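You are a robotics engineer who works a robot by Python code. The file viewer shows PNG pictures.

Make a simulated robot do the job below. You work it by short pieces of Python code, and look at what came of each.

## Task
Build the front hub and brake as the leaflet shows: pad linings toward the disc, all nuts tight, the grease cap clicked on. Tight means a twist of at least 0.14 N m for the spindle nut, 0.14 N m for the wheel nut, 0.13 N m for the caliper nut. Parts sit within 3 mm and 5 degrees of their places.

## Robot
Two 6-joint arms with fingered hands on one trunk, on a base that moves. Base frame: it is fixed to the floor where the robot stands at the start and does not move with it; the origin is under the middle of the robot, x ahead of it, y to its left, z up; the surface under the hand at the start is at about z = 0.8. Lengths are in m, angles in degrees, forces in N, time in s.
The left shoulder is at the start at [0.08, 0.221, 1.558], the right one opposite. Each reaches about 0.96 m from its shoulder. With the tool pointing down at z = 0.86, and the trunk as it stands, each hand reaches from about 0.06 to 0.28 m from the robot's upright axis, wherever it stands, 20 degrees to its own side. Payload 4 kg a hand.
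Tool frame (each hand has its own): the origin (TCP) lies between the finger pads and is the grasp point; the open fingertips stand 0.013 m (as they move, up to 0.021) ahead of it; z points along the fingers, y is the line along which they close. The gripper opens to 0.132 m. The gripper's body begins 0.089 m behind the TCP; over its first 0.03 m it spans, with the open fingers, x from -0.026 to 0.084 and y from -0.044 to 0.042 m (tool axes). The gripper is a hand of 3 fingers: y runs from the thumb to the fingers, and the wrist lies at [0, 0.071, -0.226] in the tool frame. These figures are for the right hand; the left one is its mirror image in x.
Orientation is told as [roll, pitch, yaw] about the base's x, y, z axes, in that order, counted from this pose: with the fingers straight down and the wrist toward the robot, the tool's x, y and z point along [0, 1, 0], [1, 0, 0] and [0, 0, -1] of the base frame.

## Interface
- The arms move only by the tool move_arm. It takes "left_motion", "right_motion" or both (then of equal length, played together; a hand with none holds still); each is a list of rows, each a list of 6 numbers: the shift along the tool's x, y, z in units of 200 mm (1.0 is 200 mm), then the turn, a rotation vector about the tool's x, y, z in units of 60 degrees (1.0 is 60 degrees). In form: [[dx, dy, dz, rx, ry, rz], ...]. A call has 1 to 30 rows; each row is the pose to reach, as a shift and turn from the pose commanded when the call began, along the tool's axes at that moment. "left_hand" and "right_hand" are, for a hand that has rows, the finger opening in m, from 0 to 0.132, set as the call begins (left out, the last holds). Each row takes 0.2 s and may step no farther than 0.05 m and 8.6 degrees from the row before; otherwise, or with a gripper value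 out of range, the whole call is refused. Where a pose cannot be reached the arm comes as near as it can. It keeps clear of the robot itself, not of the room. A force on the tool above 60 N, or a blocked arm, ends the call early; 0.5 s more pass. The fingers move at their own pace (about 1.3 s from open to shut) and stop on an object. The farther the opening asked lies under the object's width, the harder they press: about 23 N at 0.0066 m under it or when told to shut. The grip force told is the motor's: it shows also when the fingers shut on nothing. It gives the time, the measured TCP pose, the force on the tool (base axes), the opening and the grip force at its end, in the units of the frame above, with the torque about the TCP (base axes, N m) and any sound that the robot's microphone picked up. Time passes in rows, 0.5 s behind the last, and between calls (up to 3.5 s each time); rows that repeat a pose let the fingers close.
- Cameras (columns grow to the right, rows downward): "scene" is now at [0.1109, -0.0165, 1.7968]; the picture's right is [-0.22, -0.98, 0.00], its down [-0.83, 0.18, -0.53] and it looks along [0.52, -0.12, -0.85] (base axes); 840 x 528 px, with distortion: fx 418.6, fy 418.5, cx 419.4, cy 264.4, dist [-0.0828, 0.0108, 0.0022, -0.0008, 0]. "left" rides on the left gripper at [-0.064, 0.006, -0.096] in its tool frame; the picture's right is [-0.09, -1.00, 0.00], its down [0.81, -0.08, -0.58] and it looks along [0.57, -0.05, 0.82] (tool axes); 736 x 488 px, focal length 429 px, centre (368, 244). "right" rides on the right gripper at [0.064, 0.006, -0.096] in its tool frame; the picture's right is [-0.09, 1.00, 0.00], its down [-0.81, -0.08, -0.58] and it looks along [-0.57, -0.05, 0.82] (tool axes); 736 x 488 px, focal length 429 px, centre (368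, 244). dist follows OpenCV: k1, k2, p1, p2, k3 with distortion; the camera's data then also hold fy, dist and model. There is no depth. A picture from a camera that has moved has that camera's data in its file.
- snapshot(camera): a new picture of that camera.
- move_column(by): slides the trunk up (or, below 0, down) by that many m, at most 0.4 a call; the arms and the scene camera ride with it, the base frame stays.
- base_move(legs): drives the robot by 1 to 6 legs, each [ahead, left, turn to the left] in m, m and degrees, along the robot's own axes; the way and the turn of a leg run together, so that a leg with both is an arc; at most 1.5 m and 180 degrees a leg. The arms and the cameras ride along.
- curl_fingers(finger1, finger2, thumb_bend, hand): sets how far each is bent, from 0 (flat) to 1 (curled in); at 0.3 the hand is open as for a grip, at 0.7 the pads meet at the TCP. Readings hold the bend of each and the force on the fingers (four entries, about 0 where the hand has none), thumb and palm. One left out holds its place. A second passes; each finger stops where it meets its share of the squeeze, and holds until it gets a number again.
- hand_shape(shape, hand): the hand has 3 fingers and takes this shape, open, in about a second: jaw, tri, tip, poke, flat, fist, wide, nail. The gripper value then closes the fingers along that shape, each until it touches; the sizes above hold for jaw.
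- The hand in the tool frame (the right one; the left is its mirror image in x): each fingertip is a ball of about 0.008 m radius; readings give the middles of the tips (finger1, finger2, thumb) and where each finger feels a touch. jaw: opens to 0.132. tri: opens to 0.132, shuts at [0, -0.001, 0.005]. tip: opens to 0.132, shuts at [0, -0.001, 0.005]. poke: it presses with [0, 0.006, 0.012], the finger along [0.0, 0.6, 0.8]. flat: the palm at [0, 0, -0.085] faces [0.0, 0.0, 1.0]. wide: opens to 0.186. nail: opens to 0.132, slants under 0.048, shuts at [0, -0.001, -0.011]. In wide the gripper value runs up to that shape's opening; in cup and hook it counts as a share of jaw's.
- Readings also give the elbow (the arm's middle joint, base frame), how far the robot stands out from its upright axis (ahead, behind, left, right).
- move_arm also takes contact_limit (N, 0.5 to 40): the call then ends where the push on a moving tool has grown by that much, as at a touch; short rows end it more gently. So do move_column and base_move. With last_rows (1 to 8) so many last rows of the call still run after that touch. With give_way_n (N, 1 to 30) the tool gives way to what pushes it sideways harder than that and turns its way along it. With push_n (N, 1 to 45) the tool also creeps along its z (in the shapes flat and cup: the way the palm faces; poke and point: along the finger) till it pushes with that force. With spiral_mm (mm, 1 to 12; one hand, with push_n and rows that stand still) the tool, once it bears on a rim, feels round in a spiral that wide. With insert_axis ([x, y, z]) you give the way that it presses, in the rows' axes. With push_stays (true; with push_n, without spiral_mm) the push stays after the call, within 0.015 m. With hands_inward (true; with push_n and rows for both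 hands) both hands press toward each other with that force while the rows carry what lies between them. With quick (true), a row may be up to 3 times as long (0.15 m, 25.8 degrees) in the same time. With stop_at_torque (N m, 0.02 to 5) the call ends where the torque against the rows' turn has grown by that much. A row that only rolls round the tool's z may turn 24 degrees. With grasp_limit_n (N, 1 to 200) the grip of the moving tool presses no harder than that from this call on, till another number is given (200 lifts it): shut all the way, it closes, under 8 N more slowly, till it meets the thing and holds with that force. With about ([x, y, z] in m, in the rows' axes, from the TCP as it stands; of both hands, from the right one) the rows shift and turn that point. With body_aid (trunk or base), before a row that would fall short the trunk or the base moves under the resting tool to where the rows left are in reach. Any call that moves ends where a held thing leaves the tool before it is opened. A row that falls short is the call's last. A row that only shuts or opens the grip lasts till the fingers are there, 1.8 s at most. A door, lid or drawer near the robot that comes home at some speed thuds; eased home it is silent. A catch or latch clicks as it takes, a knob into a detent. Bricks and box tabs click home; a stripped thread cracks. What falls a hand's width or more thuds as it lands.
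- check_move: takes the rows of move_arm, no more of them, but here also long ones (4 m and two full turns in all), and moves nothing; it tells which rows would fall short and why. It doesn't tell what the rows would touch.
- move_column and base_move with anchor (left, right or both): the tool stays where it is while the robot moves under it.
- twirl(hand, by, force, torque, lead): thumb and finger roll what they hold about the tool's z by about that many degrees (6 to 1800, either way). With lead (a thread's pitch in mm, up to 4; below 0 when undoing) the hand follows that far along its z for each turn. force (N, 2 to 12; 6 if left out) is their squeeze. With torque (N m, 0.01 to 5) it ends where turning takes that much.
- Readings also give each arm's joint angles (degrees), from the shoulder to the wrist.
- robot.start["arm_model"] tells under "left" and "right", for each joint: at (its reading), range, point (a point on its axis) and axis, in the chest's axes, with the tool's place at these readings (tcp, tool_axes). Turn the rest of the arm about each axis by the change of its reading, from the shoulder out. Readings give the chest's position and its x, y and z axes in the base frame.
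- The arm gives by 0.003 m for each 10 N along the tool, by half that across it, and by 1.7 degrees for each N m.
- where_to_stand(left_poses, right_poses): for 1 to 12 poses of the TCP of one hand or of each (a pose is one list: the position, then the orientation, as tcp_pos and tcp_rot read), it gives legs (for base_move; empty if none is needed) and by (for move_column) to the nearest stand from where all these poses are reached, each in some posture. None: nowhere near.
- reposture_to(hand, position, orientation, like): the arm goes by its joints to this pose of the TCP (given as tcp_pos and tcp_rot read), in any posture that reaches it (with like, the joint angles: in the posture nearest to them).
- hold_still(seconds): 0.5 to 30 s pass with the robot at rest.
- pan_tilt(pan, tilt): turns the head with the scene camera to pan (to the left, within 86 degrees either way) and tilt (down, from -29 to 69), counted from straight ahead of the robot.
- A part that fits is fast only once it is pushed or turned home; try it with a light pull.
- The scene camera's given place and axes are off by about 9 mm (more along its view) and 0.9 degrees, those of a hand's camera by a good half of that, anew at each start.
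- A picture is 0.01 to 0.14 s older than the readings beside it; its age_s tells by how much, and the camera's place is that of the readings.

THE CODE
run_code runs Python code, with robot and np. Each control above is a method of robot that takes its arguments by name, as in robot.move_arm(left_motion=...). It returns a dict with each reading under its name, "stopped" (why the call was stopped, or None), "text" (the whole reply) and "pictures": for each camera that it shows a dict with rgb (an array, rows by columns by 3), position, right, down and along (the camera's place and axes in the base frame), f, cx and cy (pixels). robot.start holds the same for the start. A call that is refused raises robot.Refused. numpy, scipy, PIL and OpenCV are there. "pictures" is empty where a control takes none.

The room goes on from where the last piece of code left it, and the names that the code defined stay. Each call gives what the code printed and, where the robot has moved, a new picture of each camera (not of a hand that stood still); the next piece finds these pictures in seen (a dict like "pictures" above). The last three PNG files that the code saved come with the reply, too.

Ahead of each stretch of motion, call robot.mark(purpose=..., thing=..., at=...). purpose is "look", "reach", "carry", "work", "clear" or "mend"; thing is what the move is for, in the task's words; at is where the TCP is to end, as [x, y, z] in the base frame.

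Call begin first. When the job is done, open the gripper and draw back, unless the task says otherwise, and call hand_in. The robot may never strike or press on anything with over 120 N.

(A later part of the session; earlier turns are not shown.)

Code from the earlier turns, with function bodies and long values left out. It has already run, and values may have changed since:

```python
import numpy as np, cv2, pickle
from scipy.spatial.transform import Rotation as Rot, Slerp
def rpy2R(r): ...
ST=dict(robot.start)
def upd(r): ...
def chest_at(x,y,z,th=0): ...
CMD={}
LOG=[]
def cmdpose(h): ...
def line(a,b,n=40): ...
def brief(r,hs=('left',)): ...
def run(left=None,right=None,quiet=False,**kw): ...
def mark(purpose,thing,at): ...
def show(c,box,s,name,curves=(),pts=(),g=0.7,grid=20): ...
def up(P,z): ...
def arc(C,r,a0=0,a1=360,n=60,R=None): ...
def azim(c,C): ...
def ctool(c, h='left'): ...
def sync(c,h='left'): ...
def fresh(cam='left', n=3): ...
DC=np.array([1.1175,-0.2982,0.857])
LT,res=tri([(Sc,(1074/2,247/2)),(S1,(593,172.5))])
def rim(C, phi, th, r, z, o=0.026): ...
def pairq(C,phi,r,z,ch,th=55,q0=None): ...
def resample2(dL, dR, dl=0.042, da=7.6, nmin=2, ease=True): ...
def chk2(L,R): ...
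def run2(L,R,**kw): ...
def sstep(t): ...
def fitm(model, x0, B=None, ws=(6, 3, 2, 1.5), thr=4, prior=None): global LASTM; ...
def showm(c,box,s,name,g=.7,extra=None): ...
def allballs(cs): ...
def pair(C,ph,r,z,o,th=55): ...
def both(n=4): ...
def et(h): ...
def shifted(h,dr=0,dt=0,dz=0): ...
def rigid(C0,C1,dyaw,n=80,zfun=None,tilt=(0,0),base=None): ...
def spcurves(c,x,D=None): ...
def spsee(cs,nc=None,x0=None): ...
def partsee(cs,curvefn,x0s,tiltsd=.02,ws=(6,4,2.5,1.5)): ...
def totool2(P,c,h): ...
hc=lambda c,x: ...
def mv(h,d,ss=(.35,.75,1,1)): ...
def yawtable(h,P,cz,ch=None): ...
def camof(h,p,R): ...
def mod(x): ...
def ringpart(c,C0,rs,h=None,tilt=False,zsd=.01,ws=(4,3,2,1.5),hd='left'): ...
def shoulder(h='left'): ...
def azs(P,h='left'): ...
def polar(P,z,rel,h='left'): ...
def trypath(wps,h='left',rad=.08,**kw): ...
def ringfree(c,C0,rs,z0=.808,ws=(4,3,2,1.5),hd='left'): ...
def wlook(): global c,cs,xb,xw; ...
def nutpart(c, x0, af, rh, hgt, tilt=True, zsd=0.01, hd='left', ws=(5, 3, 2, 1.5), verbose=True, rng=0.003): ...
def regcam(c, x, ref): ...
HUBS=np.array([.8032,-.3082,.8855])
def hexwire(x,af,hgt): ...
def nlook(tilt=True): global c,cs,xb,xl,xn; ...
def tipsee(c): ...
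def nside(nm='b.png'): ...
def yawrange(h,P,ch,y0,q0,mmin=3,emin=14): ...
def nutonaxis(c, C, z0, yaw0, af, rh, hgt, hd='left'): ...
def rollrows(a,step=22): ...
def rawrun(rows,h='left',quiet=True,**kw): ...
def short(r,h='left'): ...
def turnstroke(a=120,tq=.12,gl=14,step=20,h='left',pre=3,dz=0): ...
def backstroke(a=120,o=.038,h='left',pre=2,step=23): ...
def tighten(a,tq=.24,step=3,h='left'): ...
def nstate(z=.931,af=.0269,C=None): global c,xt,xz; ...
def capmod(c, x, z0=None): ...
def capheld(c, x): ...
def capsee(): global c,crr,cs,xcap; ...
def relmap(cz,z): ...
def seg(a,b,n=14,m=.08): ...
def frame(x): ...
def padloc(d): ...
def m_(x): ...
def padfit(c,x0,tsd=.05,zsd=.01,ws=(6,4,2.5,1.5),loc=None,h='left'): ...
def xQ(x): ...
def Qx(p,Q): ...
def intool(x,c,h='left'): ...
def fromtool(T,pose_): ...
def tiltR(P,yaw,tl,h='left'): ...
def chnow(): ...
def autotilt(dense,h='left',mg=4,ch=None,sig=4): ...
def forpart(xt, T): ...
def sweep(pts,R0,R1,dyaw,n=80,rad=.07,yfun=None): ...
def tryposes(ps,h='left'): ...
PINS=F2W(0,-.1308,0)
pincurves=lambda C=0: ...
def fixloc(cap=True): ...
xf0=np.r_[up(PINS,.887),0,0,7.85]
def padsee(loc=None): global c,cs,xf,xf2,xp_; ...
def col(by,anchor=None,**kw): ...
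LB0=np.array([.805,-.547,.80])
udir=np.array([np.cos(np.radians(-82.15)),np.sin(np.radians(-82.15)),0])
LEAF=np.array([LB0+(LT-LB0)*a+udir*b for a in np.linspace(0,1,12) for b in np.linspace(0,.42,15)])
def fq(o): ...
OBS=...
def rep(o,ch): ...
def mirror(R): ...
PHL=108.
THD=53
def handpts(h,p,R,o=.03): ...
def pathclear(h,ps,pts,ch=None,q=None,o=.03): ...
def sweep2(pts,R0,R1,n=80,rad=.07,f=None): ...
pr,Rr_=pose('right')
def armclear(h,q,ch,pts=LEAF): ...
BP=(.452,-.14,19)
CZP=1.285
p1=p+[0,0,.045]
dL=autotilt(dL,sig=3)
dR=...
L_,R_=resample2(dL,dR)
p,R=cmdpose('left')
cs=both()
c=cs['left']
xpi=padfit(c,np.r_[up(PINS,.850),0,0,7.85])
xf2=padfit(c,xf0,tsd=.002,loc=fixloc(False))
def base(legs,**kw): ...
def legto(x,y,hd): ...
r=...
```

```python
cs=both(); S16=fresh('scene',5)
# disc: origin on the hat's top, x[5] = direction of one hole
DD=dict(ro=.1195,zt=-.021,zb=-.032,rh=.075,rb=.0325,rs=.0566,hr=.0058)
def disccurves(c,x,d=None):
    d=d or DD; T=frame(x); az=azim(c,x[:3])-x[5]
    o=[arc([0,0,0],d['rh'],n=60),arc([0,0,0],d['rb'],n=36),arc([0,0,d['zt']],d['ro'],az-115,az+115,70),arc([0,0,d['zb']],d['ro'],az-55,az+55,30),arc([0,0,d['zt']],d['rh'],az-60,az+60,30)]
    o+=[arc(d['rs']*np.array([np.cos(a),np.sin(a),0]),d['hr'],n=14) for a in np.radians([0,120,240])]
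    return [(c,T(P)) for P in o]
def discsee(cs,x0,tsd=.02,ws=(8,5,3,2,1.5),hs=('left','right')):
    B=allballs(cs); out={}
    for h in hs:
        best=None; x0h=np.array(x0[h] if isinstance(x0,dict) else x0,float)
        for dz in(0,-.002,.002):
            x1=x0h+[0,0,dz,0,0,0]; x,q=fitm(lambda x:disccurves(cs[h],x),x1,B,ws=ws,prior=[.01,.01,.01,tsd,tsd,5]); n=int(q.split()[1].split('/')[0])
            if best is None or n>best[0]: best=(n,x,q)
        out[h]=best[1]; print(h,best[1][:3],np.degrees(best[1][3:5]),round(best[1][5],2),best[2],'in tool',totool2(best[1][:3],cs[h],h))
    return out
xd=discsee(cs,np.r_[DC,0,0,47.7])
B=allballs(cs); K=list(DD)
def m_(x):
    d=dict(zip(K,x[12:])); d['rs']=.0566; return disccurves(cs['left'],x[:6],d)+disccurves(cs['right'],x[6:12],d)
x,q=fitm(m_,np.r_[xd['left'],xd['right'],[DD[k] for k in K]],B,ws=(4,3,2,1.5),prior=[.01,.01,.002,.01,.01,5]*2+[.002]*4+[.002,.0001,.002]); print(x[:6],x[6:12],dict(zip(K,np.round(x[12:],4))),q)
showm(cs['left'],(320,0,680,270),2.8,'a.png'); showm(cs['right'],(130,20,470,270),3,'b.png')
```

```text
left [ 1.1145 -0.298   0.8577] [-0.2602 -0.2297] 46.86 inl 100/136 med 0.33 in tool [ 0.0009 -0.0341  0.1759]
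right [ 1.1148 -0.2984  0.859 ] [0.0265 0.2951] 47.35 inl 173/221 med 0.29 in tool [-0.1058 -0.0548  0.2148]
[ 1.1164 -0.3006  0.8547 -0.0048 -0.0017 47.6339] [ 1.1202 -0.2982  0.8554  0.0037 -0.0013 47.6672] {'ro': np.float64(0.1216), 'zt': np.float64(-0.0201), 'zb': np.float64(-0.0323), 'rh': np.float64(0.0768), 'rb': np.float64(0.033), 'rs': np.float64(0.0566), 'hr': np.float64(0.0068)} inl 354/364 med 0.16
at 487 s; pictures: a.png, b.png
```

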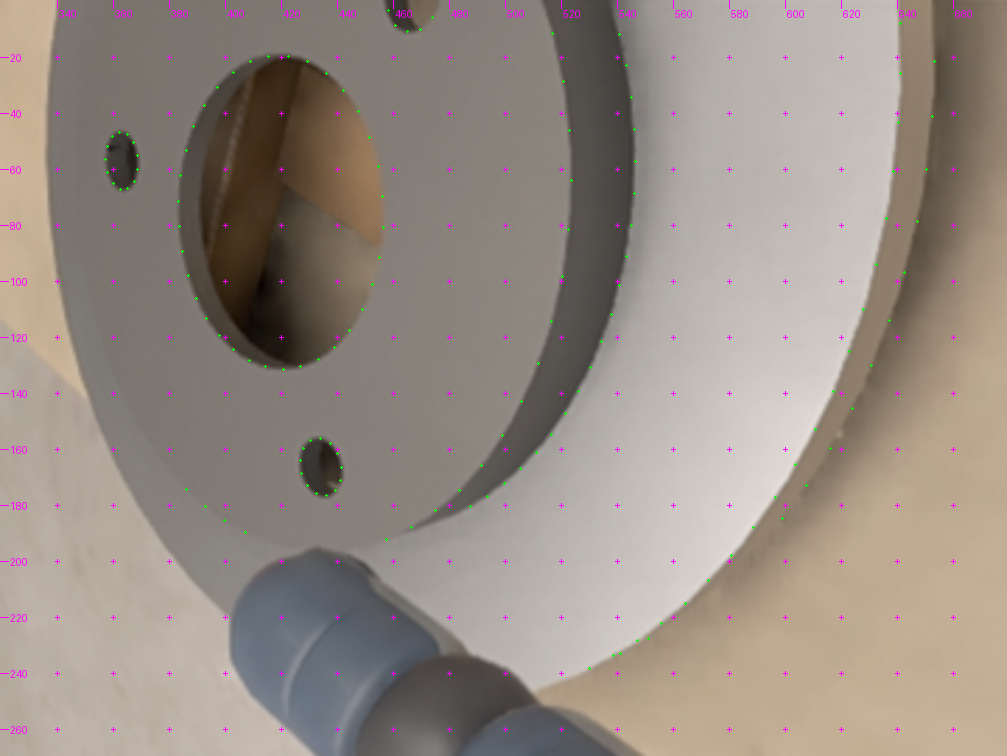

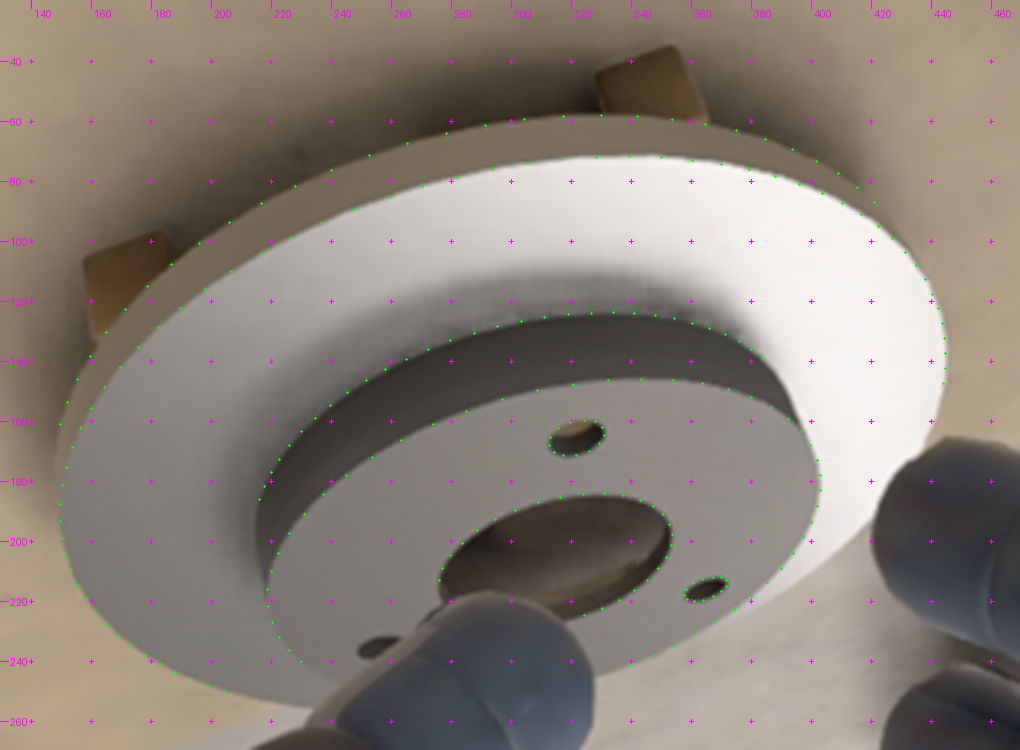

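```python
DD=dict(ro=.1204,zt=-.0199,zb=-.032,rh=.076,rb=.0327,rs=.056,hr=.0067)
xd=discsee(cs,np.r_[1.116,-.299,.857,0,0,47.65])
DC=np.array([1.1165,-.2985,.857]); DZ=ST['chest position'][2]-CZP; print(DZ)
(pL,RL),(pR,RR)=pair(DC,PHL,.135,.816+DZ,.025,THD); print(pL,pR)
sync(cs['left']); sync(cs['right'],'right')
pr,Rr_=cmdpose('right')
dR=sweep2([pr,(1.0,-.315,1.02),(1.11,-.37,1.015),pR],Rr_,RR,rad=.08,f=lambda t:np.interp(t,[0,.3,1],[0,.15,1])); dR=autotilt(dR,'right',sig=3)
print(pathclear('right',dR[::3]+dR[-1:],OBS),'\n',pathclear('right',dR[::3]+dR[-1:],LEAF))
dL=line(cmdpose('left'),(pL,RL),80); L_,R_=resample2(dL,dR); print(len(L_),chk2(L_,R_))
print(min((np.linalg.norm(handpts('left',a,A_)[:,None,:3]-handpts('right',b,B_)[None,:,:3],axis=2)-handpts('left',a,A_)[:,3:]-handpts('right',b,B_)[None,:,3]).min() for (a,A_),(b,B_) in zip(L_,R_)))
show(S16,(640,280,840,480),4,'a.png',[np.array([LB0,LT,LT+udir*.2])])
```

```text
left [ 1.1152 -0.299   0.8566] [-0.3187 -0.1248] 47.62 inl 140/142 med 0.13 in tool [ 0.0012 -0.0342  0.1775]
right [ 1.1172 -0.2983  0.8571] [ 0.2095 -0.0949] 47.68 inl 214/222 med 0.17 in tool [-0.1069 -0.0554  0.2177]
0.1573
[ 1.0777 -0.1791  0.9925] [ 1.1553 -0.4179  0.9925]
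tilt max 0, short by 0.0
arm 0.075 hand 0.079 margin 6 err 0.0 q [39, 46, 45, 10, -100, -127] 
 arm 0.072 hand 0.091 margin 6 err 0.0 q [39, 46, 45, 10, -100, -127]
10 every row is in reach
left fingertips at the last pose, as now bent (base frame): [[1.071, -0.198, 1.006], [1.094, -0.191, 1.006], [1.074, -0.17, 0.973]]
right fingertips at the last pose, as now bent (base frame): [[1.138, -0.404, 1.006], [1.161, -0.397, 1.006], [1.158, -0.426, 0.974]]
0.08807937981994696
at 487 s; pictures: scene, a.png
```

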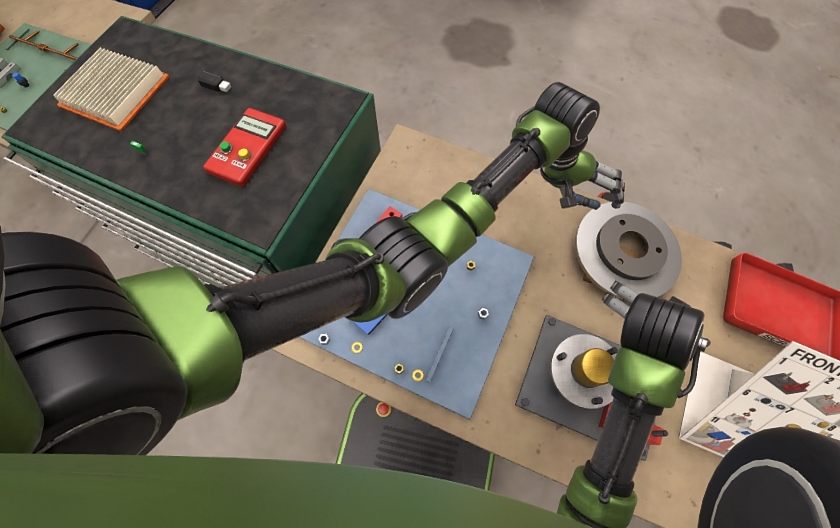

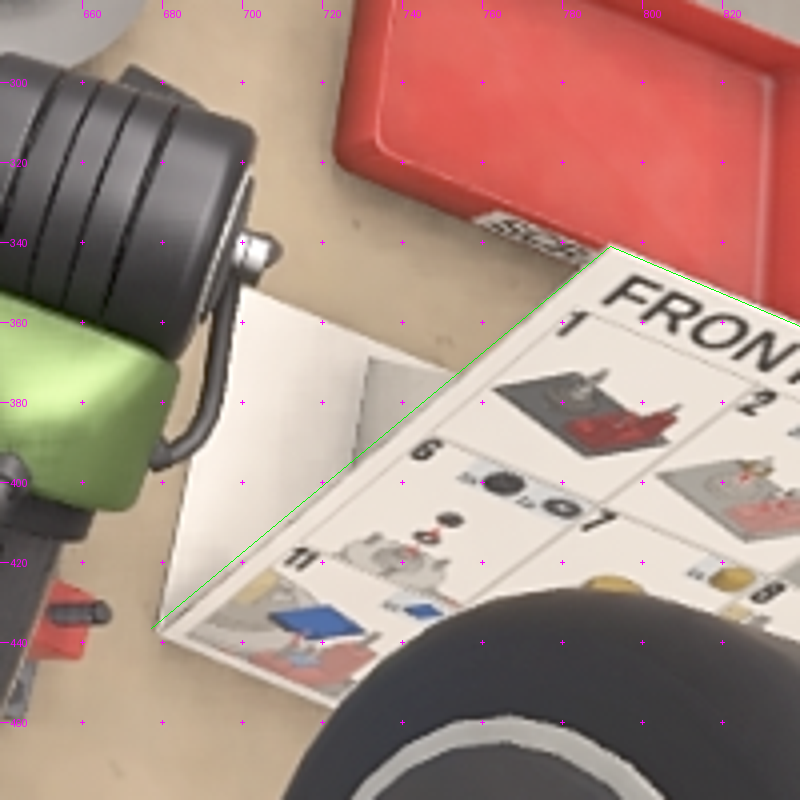

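```python
L_,R_=resample2(dL,dR,dl=.034)
r=run(left=L_,right=R_)
if not r['stopped']: r=col(-.115)
cs=both(); xd=discsee(cs,np.r_[DC,0,0,47.65])
print(ST['right_joint angles'],ST['right_elbow'],armclear('right',np.array(ST['right_joint angles']),chnow()))
```

```text
t=489.6 stopped=None
 left pos [1.0773, -0.1781, 0.9915] rot [-0.2, -52.9, -72.1] F [0.2, 0.1, 0.7] T [-0.02, 0.02, 0.0] open 0.0257 grip 0.0
 right pos [1.1549, -0.4173, 0.9933] rot [0.3, -52.9, 107.8] F [-0.2, -0.1, 0.0] T [-0.02, -0.01, 0.01] open 0.0244 grip 0.1
 left joints allow a turn about the tool's z of: [110.0, -240.0]
 right joints allow a turn about the tool's z of: [30.0, -50.0]
t=491.7 stopped=None
 left pos [1.0766, -0.1791, 0.877] rot [0.0, -52.9, -71.6] F [0.0, -0.5, -0.3] T [0.01, -0.01, 0.03] open 0.0257 grip 0.1
 right pos [1.1553, -0.4178, 0.8773] rot [0.3, -52.9, 107.7] F [0.4, -0.2, 0.1] T [-0.01, -0.03, -0.03] open 0.0244 grip 0.0
[0.456, -0.1406, 1.327]
left [ 1.1145 -0.2997  0.8571] [-0.177  0.132] 47.8 inl 115/122 med 0.20 in tool [-0.0007  0.059   0.1127]
right [ 1.1172 -0.2974  0.8568] [-0.0099  0.2192] 47.57 inl 108/111 med 0.16 in tool [-0.0002  0.0603  0.1136]
[39.4, 45.2, 0.0, 48.4, 10.1, -101.5, -127.3] [0.8745, -0.4244, 1.0902] 0.021362935125690458
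at 492 s; pictures: scene, right, left
```

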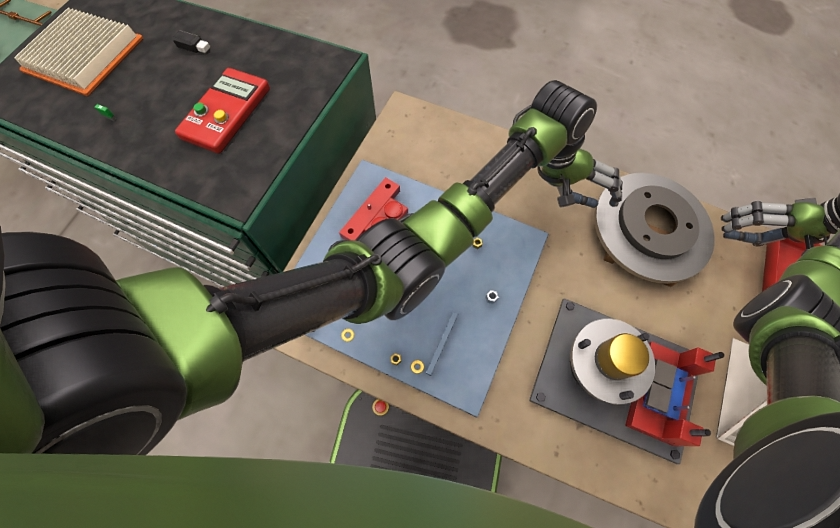

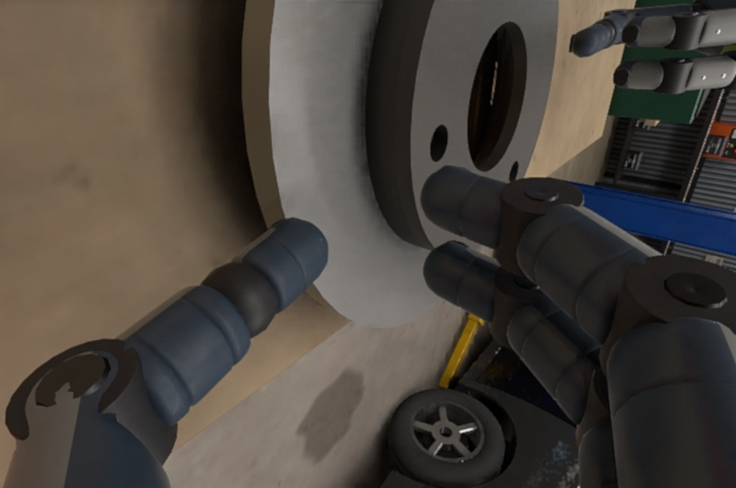

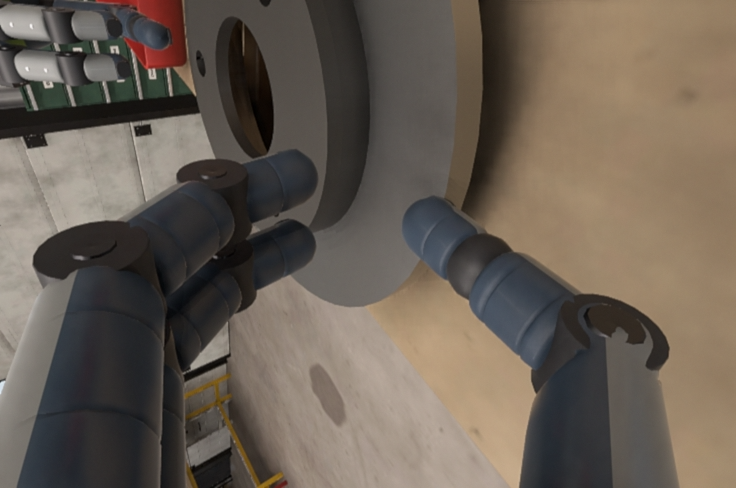

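```python
def tipsrel(xd,cs):
    out={}
    for h in('left','right'):
        p,R=ctool(cs[h],h); ft=np.array(ST[h+'_fingertips']); W=p+ft@R.T; Q=xQ(np.r_[xd[h][:5],0]); Lc=(W-xd[h][:3])@(Q if abs(xd[h][3:5]).max()>.012 else np.eye(3))
        out[h]=Lc; print(h,' '.join('%s r %.4f az %.1f z %+.4f;'%(n_,np.hypot(*l[:2]),np.degrees(np.arctan2(l[1],l[0])),l[2]-DD['zb']) for n_,l in zip(('f1','f2','th'),Lc)))
    return out
T_=tipsrel(xd,cs)
dz=np.mean([T_[h][2,2]-DD['zb'] for h in T_])+.0095; print(dz)
r=col(-dz,contact_limit=3)
cs=both(); xd=discsee(cs,xd); T_=tipsrel(xd,cs)
print(armclear('right',np.array(ST['right_joint angles']),chnow()),armclear('right',np.array(ST['right_joint angles']),chnow(),OBS))
```

```text
left f1 r 0.1102 az 113.9 z +0.0660; f2 r 0.1102 az 101.9 z +0.0661; th r 0.1352 az 108.1 z +0.0329;
right f1 r 0.1098 az -78.7 z +0.0656; f2 r 0.1093 az -66.0 z +0.0658; th r 0.1363 az -72.0 z +0.0337;
0.042792092013324255
t=495.3 stopped=None
 left pos [1.0773, -0.1797, 0.8354] rot [0.0, -52.9, -71.6] F [-0.4, 0.6, 0.4] T [-0.02, 0.03, -0.01] open 0.0257 grip 0.1
 right pos [1.155, -0.4172, 0.8345] rot [0.3, -52.9, 107.7] F [0.6, -0.5, 1.0] T [0.03, -0.01, 0.03] open 0.0244 grip 0.1
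[0.4566, -0.1425, 1.2846]
left [ 1.1155 -0.2978  0.8581] [-0.1809  0.0068] 47.82 inl 116/118 med 0.14 in tool [-0.0011  0.0936  0.0863]
right [ 1.1165 -0.2959  0.8575] [-0.0188  0.0199] 47.75 inl 117/125 med 0.23 in tool [-0.      0.0943  0.0867]
left f1 r 0.1099 az 113.7 z +0.0223; f2 r 0.1100 az 101.7 z +0.0224; th r 0.1349 az 107.9 z -0.0108;
right f1 r 0.1089 az -78.7 z +0.0223; f2 r 0.1084 az -65.9 z +0.0225; th r 0.1354 az -71.9 z -0.0096;
0.029948285366545688 0.052197991339137384
at 495 s; pictures: scene, right, left
```

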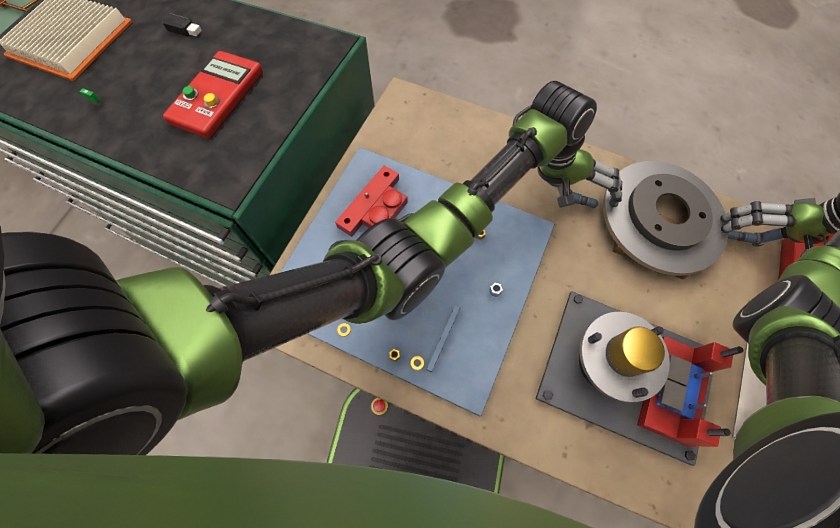

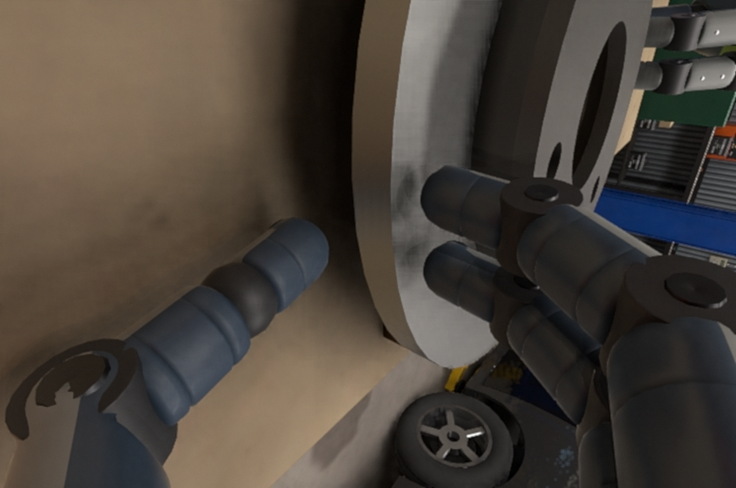

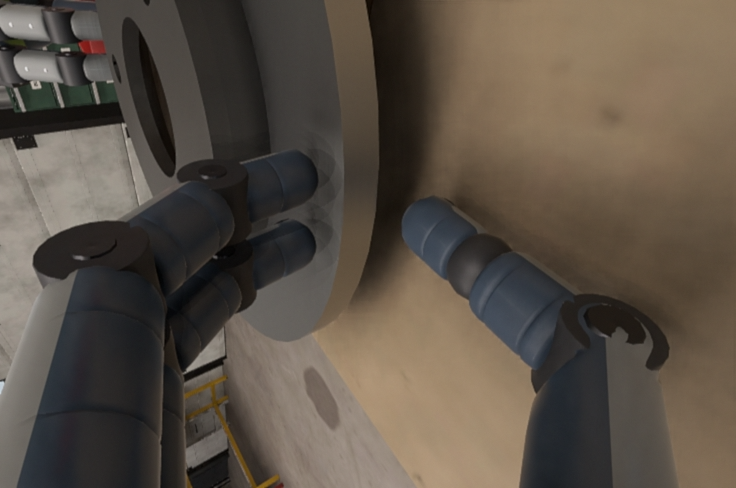

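```python
sync(cs['left']); sync(cs['right'],'right')
def evec(h): e=-cmdpose(h)[1][:,2]*[1,1,0]; return e/np.linalg.norm(e)
dl_=-evec('left')*.022+[0,0,.0003]; dr_=-evec('right')*.0215+[0,0,-.0005]
r=run(left=mv('left',dl_,(.2,.4,.6,.8,1)),right=mv('right',dr_,(.2,.4,.6,.8,1)),contact_limit=5)
cs=both(); xd=discsee(cs,xd); T_=tipsrel(xd,cs)
```

```text
t=497.3 stopped=None
 left pos [1.0849, -0.1996, 0.8354] rot [0.0, -52.9, -71.6] F [-0.3, 0.3, -0.4] T [0.03, -0.01, -0.03] open 0.0228 grip 0.0
 right pos [1.1471, -0.3975, 0.8355] rot [0.4, -53.0, 107.8] F [-0.8, 0.1, 0.8] T [0.0, 0.02, -0.02] open 0.0243 grip 0.0
 left_touch: [-, -, [-0.0001, -0.0185, -0.007]]
 left joints allow a turn about the tool's z of: [110.0, -240.0]
 right joints allow a turn about the tool's z of: [40.0, -50.0]
left [ 1.1161 -0.2973  0.857 ] [-0.1521  0.1267] 47.79 inl 112/116 med 0.18 in tool [-0.0003  0.0797  0.0696]
right [ 1.1164 -0.297   0.8578] [0.0128 0.1344] 47.77 inl 89/101 med 0.21 in tool [-0.0003  0.0817  0.0699]
left f1 r 0.0885 az 115.6 z +0.0234; f2 r 0.0884 az 100.7 z +0.0235; th r 0.1127 az 107.9 z -0.0101;
right f1 r 0.0881 az -80.5 z +0.0221; f2 r 0.0875 az -64.6 z +0.0223; th r 0.1143 az -72.1 z -0.0098;
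at 497 s; pictures: scene, right, left
```

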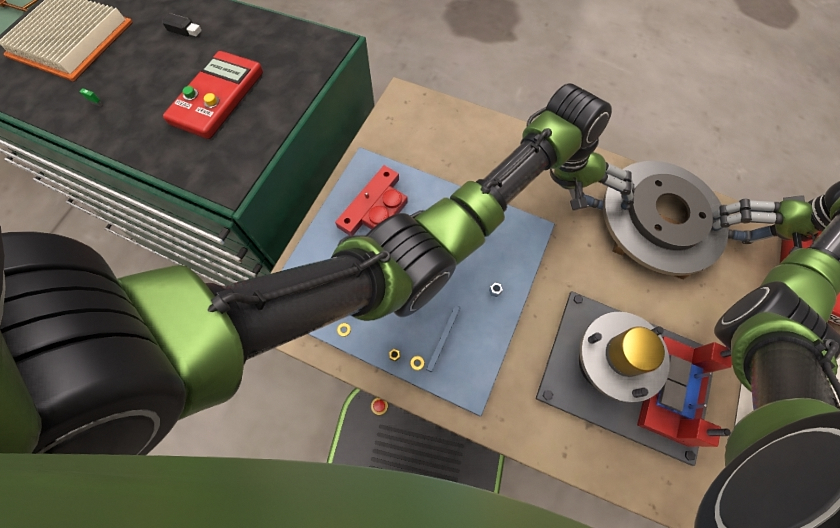

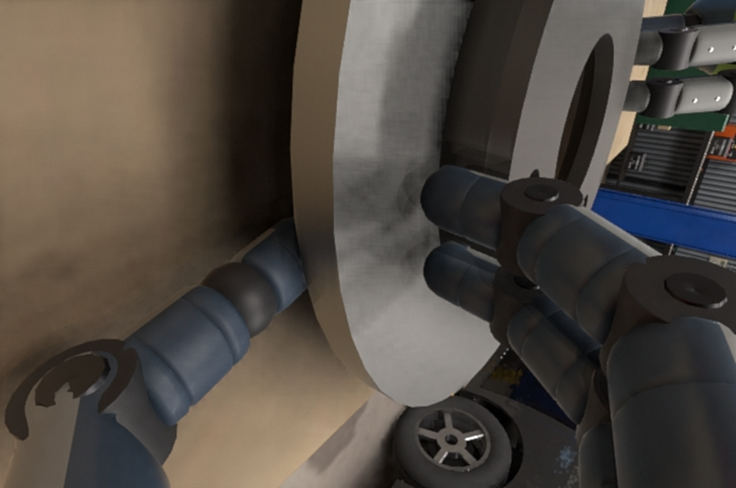

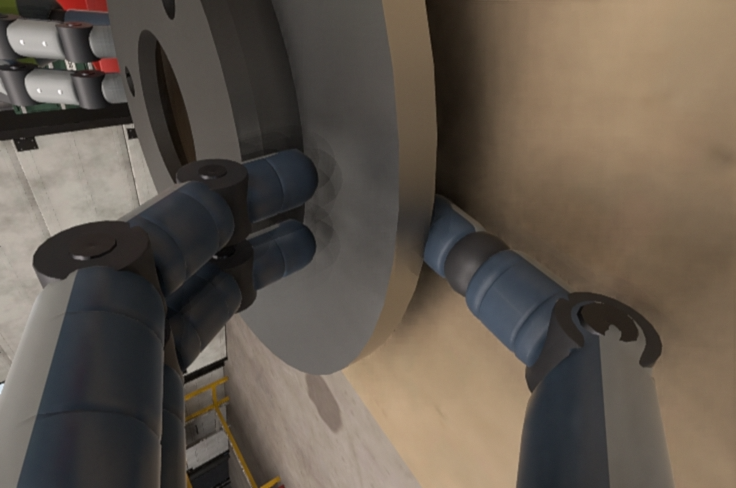

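```python
def ff(): print('  L',ST['left_finger forces'],ST['left_force'],'R',ST['right_finger forces'],ST['right_force'])
r=run(left=[cmdpose('left')]*4,right=[cmdpose('right')]*4,left_hand=0.012,right_hand=0.012,grasp_limit_n=200); ff()
cs=both(); xd=discsee(cs,xd); T_=tipsrel(xd,cs)
```

```text
t=499.5 stopped=None
 left pos [1.0834, -0.1994, 0.8346] rot [0.2, -53.8, -71.8] F [0.1, -0.8, -1.6] T [-0.59, -0.17, -0.01] open 0.0192 grip 22.5
 right pos [1.147, -0.3973, 0.8353] rot [0.4, -53.8, 107.9] F [0.1, 0.4, -0.8] T [0.5, 0.1, 0.02] open 0.0197 grip 22.9
 left_mean force: [-0.4, -0.23, -0.33]
 left_touch: [[-0.0121, 0.0121, 0.0115], [0.0107, 0.0122, 0.0123], [0.0004, -0.017, -0.0074]]
 right_mean force: [0.18, -0.16, -0.01]
 right_touch: [[0.0104, 0.0125, 0.0108], [-0.0128, 0.0117, 0.0114], [0.0005, -0.0161, -0.0065]]
 left joints allow a turn about the tool's z of: [110.0, -240.0]
 right joints allow a turn about the tool's z of: [40.0, -50.0]
  L [7.9, 8.7, 0.0, 0.0, 24.7, 0.0] [0.1, -0.8, -1.6] R [7.5, 7.7, 0.1, 0.1, 22.4, 0.0] [0.1, 0.4, -0.8]
left [ 1.1159 -0.2994  0.8588] [-0.1662  0.0521] 47.81 inl 108/113 med 0.15 in tool [-0.0002  0.0789  0.0703]
right [ 1.1176 -0.2971  0.8576] [-0.0536  0.0995] 47.76 inl 100/107 med 0.27 in tool [-0.0005  0.0807  0.0708]
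left f1 r 0.0917 az 115.6 z +0.0181; f2 r 0.0929 az 100.5 z +0.0184; th r 0.1105 az 108.3 z -0.0055;
right f1 r 0.0942 az -79.5 z +0.0181; f2 r 0.0943 az -65.2 z +0.0179; th r 0.1129 az -72.5 z -0.0064;
at 499 s; pictures: scene, right, left
```

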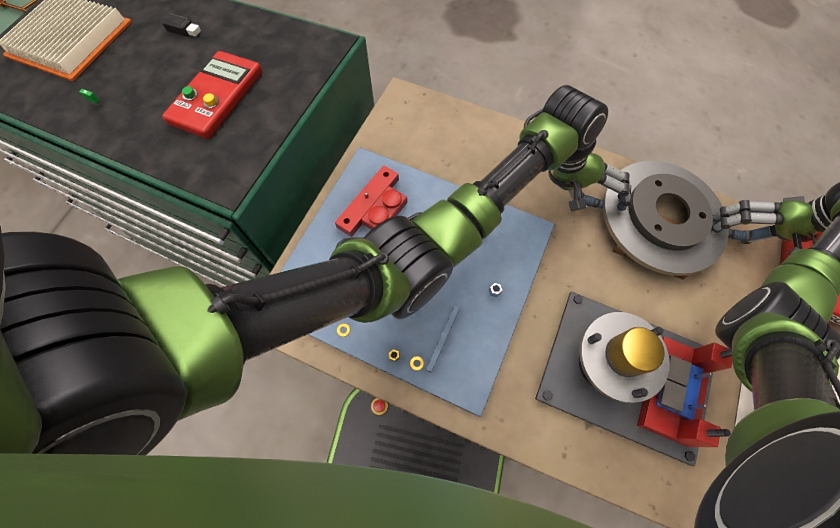

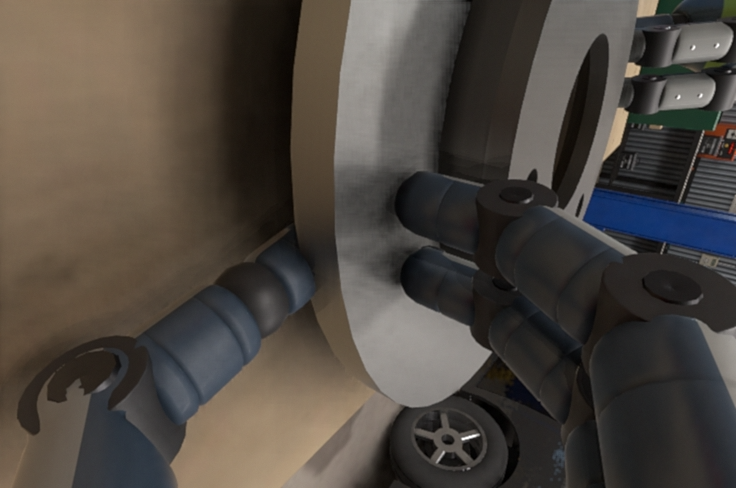

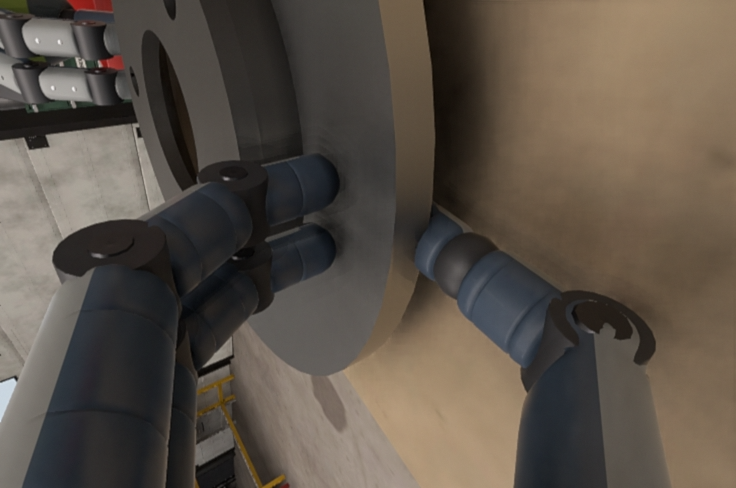

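```python
mark('carry','disc',rim(HUBS,PHL-69.8,THD,.111,.8545,.019)[0])
TD={h:intool(xd[h],cs[h],h) for h in xd}
def dsee(**kw):
    global cs,xd,T_,TD
    cs=both(); xd=discsee(cs,{h:fromtool(TD[h],ctool(cs[h],h)) for h in TD},**kw); T_=tipsrel(xd,cs); TD={h:intool(xd[h],cs[h],h) for h in xd}
r=col(.015); ff(); dsee()
```

```text
t=500.5 stopped=None
 left pos [1.085, -0.2003, 0.8514] rot [0.0, -53.5, -71.5] F [1.2, -1.6, -17.3] T [-0.66, -0.2, 0.03] open 0.0183 grip 21.7
 right pos [1.1498, -0.3969, 0.8502] rot [0.4, -53.8, 107.9] F [-0.9, 1.7, -18.2] T [0.58, 0.19, 0.01] open 0.0197 grip 22.6
 left_touch: [[-0.0123, 0.0074, 0.0112], [0.0114, 0.0077, 0.0113], [0.0008, -0.0198, -0.0079]]
 right_touch: [[0.011, 0.0067, 0.0112], [-0.0116, 0.0077, 0.0106], [0.0, -0.0189, -0.0058]]
[0.4603, -0.1427, 1.2973]
  L [7.1, 6.8, 0.0, 0.1, 30.7, 0.0] [1.2, -1.6, -17.3] R [6.2, 5.6, 0.1, 0.0, 29.6, 0.1] [-0.9, 1.7, -18.2]
left [ 1.1158 -0.2985  0.8707] [0.1985 0.3351] 47.67 inl 103/113 med 0.19 in tool [-0.      0.077   0.0716]
right [ 1.1174 -0.2973  0.872 ] [0.227 0.239] 47.97 inl 105/115 med 0.22 in tool [-0.0002  0.0785  0.0718]
left f1 r 0.0946 az 115.5 z +0.0198; f2 r 0.0952 az 100.9 z +0.0197; th r 0.1120 az 108.3 z -0.0061;
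right f1 r 0.0974 az -79.3 z +0.0181; f2 r 0.0981 az -64.9 z +0.0177; th r 0.1132 az -72.2 z -0.0076;
at 501 s; pictures: scene, right, left
```

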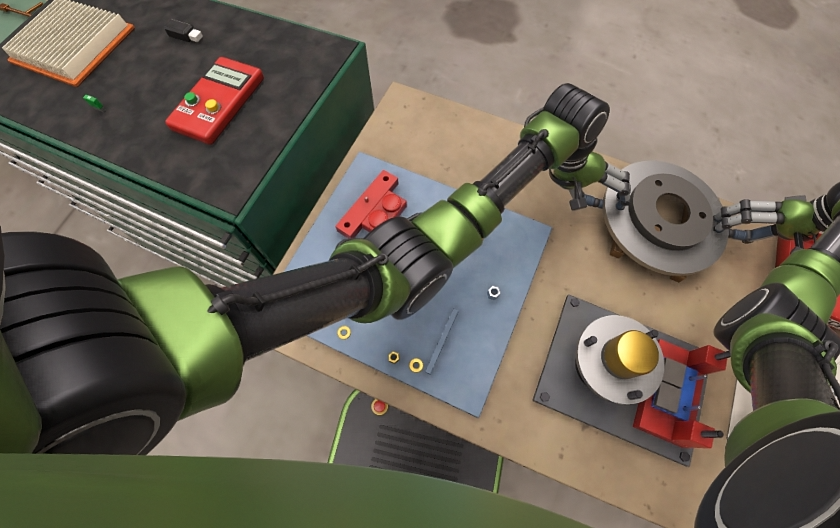

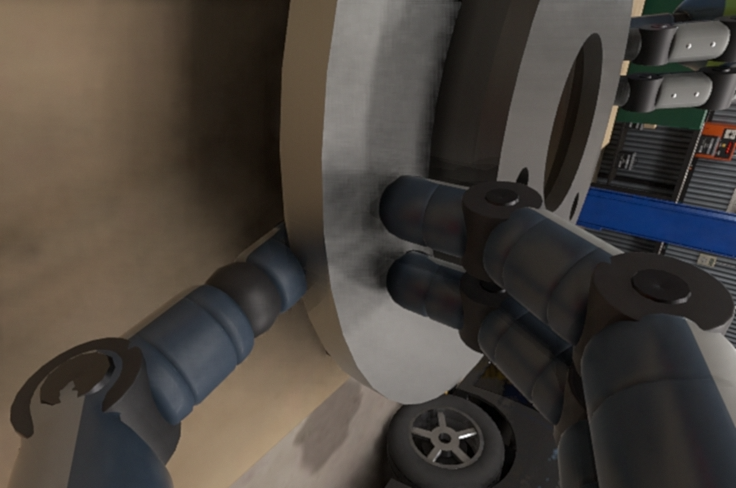

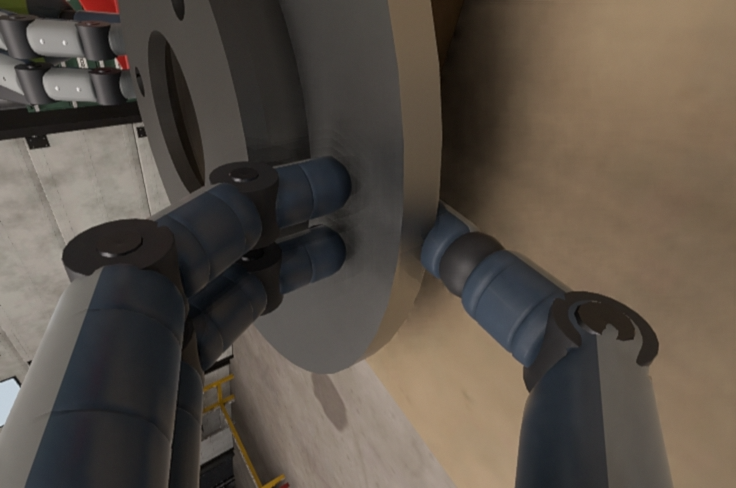

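```python
PHE=PHL-69.8
for b2 in((.36,-.15,-15),(.35,-.16,-12),(.34,-.17,-12),(.37,-.17,-16),(.33,-.15,-10)):
    for cz in(1.36,1.39):
        ch=chest_at(b2[0],b2[1],cz,b2[2]); o=pairq(HUBS,PHE,.111,.8545,ch,THD,q0=[[-25,30,0,80,50,-90,-120],[0,-20,0,130,-50,-60,-80]]); print(b2,cz,fq(o))
def relpose(C,ph,b_from,b_to):
    a=np.radians(b_to[2]-b_from[2]); Q=np.array([[np.cos(a),-np.sin(a)],[np.sin(a),np.cos(a)]])
    return np.array(b_to[:2])+Q@(np.array(C[:2])-b_from[:2]),ph+b_to[2]-b_from[2]
bn=ST['robot x, y, heading']; B2=(.35,-.16,-13)
Cm,phm=relpose(HUBS,PHE,B2,bn); print(Cm,phm,bn)
```

```text
(0.36, -0.15, -15) 1.36 [-7, 26, 75, 12, -107, -117] e0 m8 | [2, -19, 127, 11, -101, -52] e0 m14
(0.36, -0.15, -15) 1.39 [-7, 26, 70, 12, -102, -118] e0 m13 | [2, -20, 123, 11, -96, -53] e0 m19
(0.35, -0.16, -12) 1.36 [-9, 29, 70, 12, -105, -118] e0 m10 | [3, -20, 128, 11, -100, -51] e0 m15
(0.35, -0.16, -12) 1.39 [-9, 29, 65, 11, -100, -119] e0 m15 | [3, -21, 123, 10, -95, -52] e0 m20
(0.34, -0.17, -12) 1.36 [-8, 30, 68, 11, -105, -120] e0 m10 | [0, -18, 127, 10, -100, -48] e0 m15
(0.34, -0.17, -12) 1.39 [-8, 30, 63, 11, -100, -121] e0 m15 | [0, -19, 123, 10, -95, -49] e0 m20
(0.37, -0.17, -16) 1.36 [-4, 22, 80, 12, -109, -118] e0 m6 | [-3, -21, 129, 10, -100, -48] e0 m15
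(0.37, -0.17, -16) 1.39 [-4, 22, 75, 11, -104, -119] e0 m11 | [-3, -22, 124, 10, -94, -49] e0 m21
(0.33, -0.15, -10) 1.36 [-11, 35, 60, 11, -101, -119] e0 m14 | [7, -17, 126, 11, -101, -52] e0 m14
(0.33, -0.15, -10) 1.39 [-11, 35, 54, 11, -96, -120] e0 m19 | [7, -18, 122, 11, -96, -53] e0 m19
[ 0.9119 -0.0239] 70.2 [0.449, -0.1384, 19.0]
at 501 s; pictures: none, as the robot has not moved
```

```python
r=col(.195); ff(); dsee()
```

```text
t=503.6 stopped=None
 left pos [1.0851, -0.201, 1.0449] rot [-0.1, -53.3, -71.6] F [1.6, -1.7, -17.3] T [-0.7, -0.2, 0.02] open 0.0183 grip 21.8
 right pos [1.1505, -0.3973, 1.0444] rot [0.3, -53.5, 107.9] F [-0.4, 1.3, -17.8] T [0.54, 0.23, -0.03] open 0.0197 grip 23.3
 left_touch: [[-0.0117, 0.0084, 0.0107], [0.0107, 0.0081, 0.0107], [0.0003, -0.0195, -0.0057]]
 right_touch: [[0.0115, 0.0066, 0.0116], [-0.0129, 0.0068, 0.0102], [0.0004, -0.0187, -0.0055]]
[0.4625, -0.1429, 1.4938]
  L [6.8, 6.7, 0.1, 0.0, 30.5, 0.1] [1.6, -1.7, -17.3] R [6.0, 5.7, 0.1, 0.1, 29.2, 0.1] [-0.4, 1.3, -17.8]
left [ 1.1183 -0.2993  1.0655] [0.0276 0.1055] 47.94 inl 102/112 med 0.18 in tool [0.0001 0.0774 0.0714]
right [ 1.119  -0.2972  1.0645] [0.0901 0.1865] 47.84 inl 110/117 med 0.23 in tool [-0.0003  0.0787  0.0719]
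left f1 r 0.0967 az 115.6 z +0.0191; f2 r 0.0953 az 101.1 z +0.0196; th r 0.1122 az 108.4 z -0.0062;
right f1 r 0.0977 az -79.4 z +0.0185; f2 r 0.0984 az -65.1 z +0.0181; th r 0.1137 az -72.3 z -0.0071;
at 504 s; pictures: scene, right, left
```

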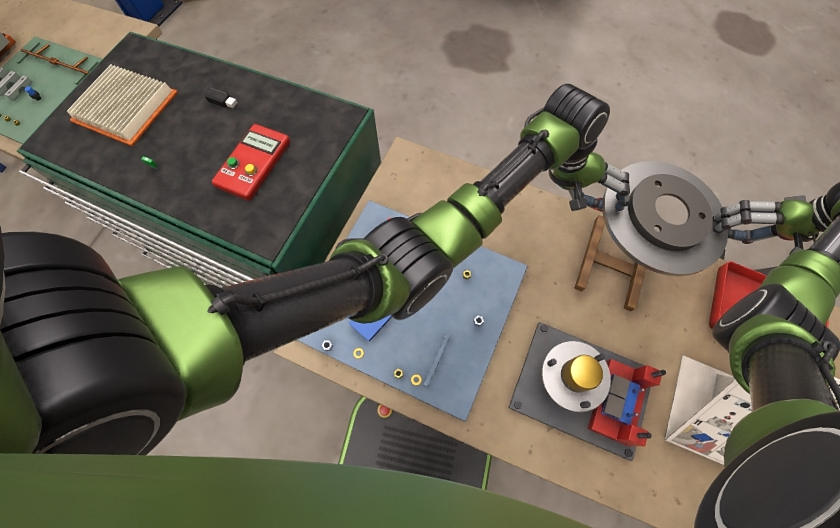

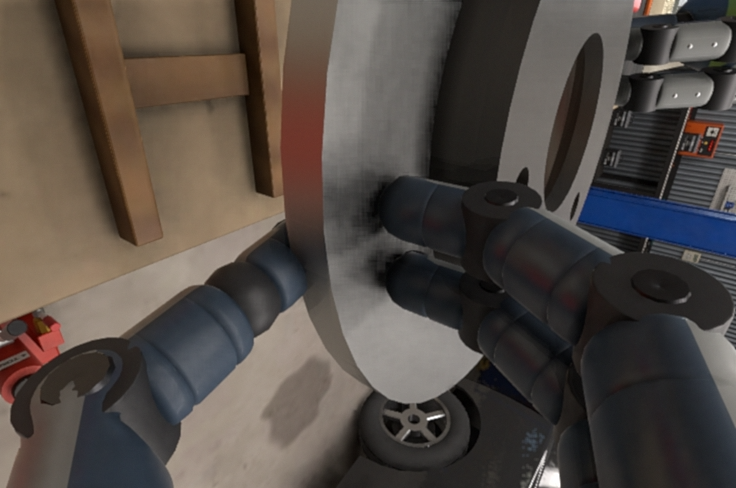

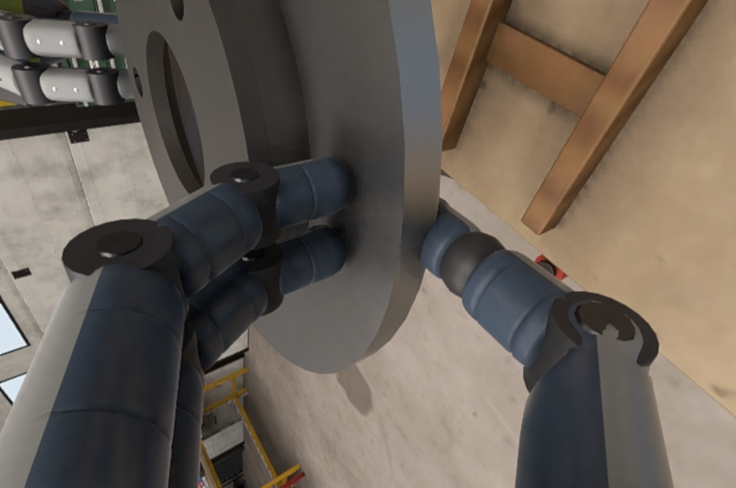

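```python
sync(cs['left']); sync(cs['right'],'right')
C0=(xd['left'][:3]+xd['right'][:3])/2; C1=np.array([.914,-.025,1.004]); DY=-38.05
dL,dR=rigid(C0,C1,DY,n=81)
print(pathclear('right',dR[::4],LEAF),'\n',pathclear('left',dL[::4],LEAF))
def inward(d,amt,n0=10):
    return [(p+R[:,2]*[1,1,0]/np.linalg.norm(R[:2,2])*amt*min(1,i/n0),R) for i,(p,R) in enumerate(d)]
dL=inward(dL,.0015,3); dR=inward(dR,.0015,3)
def easeidx(n,m): t=np.arange(1,n+1)/n; return m*(t-np.sin(2*np.pi*t)/(2*np.pi)*.85)
def at(d,s):
    i=min(int(s),len(d)-2); f=s-i; (a,A_),(b,B_)=d[i],d[i+1]; return a+(b-a)*f,A_@Rot.from_rotvec(Rot.from_matrix(A_.T@B_).as_rotvec()*f).as_matrix()
L_=[at(dL,s) for s in easeidx(20,40)]; R_=[at(dR,s) for s in easeidx(20,40)]
print(chk2([at(dL,s) for s in easeidx(24,80)],[at(dR,s) for s in easeidx(24,80)])[:100])
t_=chk2(L_,R_); print(t_[:100])
if t_.startswith('every'):
    r=run(left=L_,right=R_); ff(); dsee()
```

```text
arm 0.103 hand 0.108 margin 3 err 0.0 q [1, -21, 125, 11, -96, -50] 
 arm 0.346 hand 0.319 margin 12 err 0.0 q [-7, 27, 70, 12, -103, -119]
every row is in reach
left fingertips at the last pose, as now bent (base frame): [[0.932, 0.068, 0.
every row is in reach
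left fingertips at the last pose, as now bent (base frame): [[1.003, -0.067, 1
t=508.9 stopped=None
 left pos [1.0146, -0.059, 1.0158] rot [0.0, -52.7, -90.8] F [-0.3, -0.3, -17.1] T [-0.65, 0.02, 0.09] open 0.0174 grip 20.5
 right pos [1.0123, -0.2651, 1.0139] rot [-0.1, -53.1, 89.4] F [-0.4, -0.9, -17.7] T [0.66, -0.06, -0.01] open 0.0201 grip 23.2
 left_touch: [[-0.0105, 0.0069, 0.0117], [0.0122, 0.0062, 0.0111], [0.0002, -0.02, -0.0063]]
 right_touch: [[0.0109, 0.007, 0.0112], [-0.0115, 0.0072, 0.0096], [-0.0005, -0.0199, -0.0051]]
 left joints allow a turn about the tool's z of: [80.0, -30.0]
 right joints allow a turn about the tool's z of: [0.0, -80.0]
  L [6.5, 5.2, 0.0, 0.0, 29.1, 0.0] [-0.3, -0.3, -17.1] R [6.3, 7.5, 0.1, 0.0, 30.7, 0.0] [-0.4, -0.9, -17.7]
left [ 1.0143 -0.1624  1.0332] [ 0.8266 -0.1634] 29.01 inl 102/108 med 0.17 in tool [0.0003 0.0769 0.0719]
right [ 1.0144 -0.162   1.0352] [ 1.0574 -0.0696] 28.9 inl 103/113 med 0.23 in tool [-0.0008  0.0796  0.0702]
left f1 r 0.0968 az 96.6 z +0.0195; f2 r 0.0954 az 82.2 z +0.0193; th r 0.1122 az 89.4 z -0.0058;
right f1 r 0.0973 az -98.4 z +0.0191; f2 r 0.0980 az -84.2 z +0.0181; th r 0.1139 az -90.8 z -0.0069;
at 509 s; pictures: scene, right, left
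```

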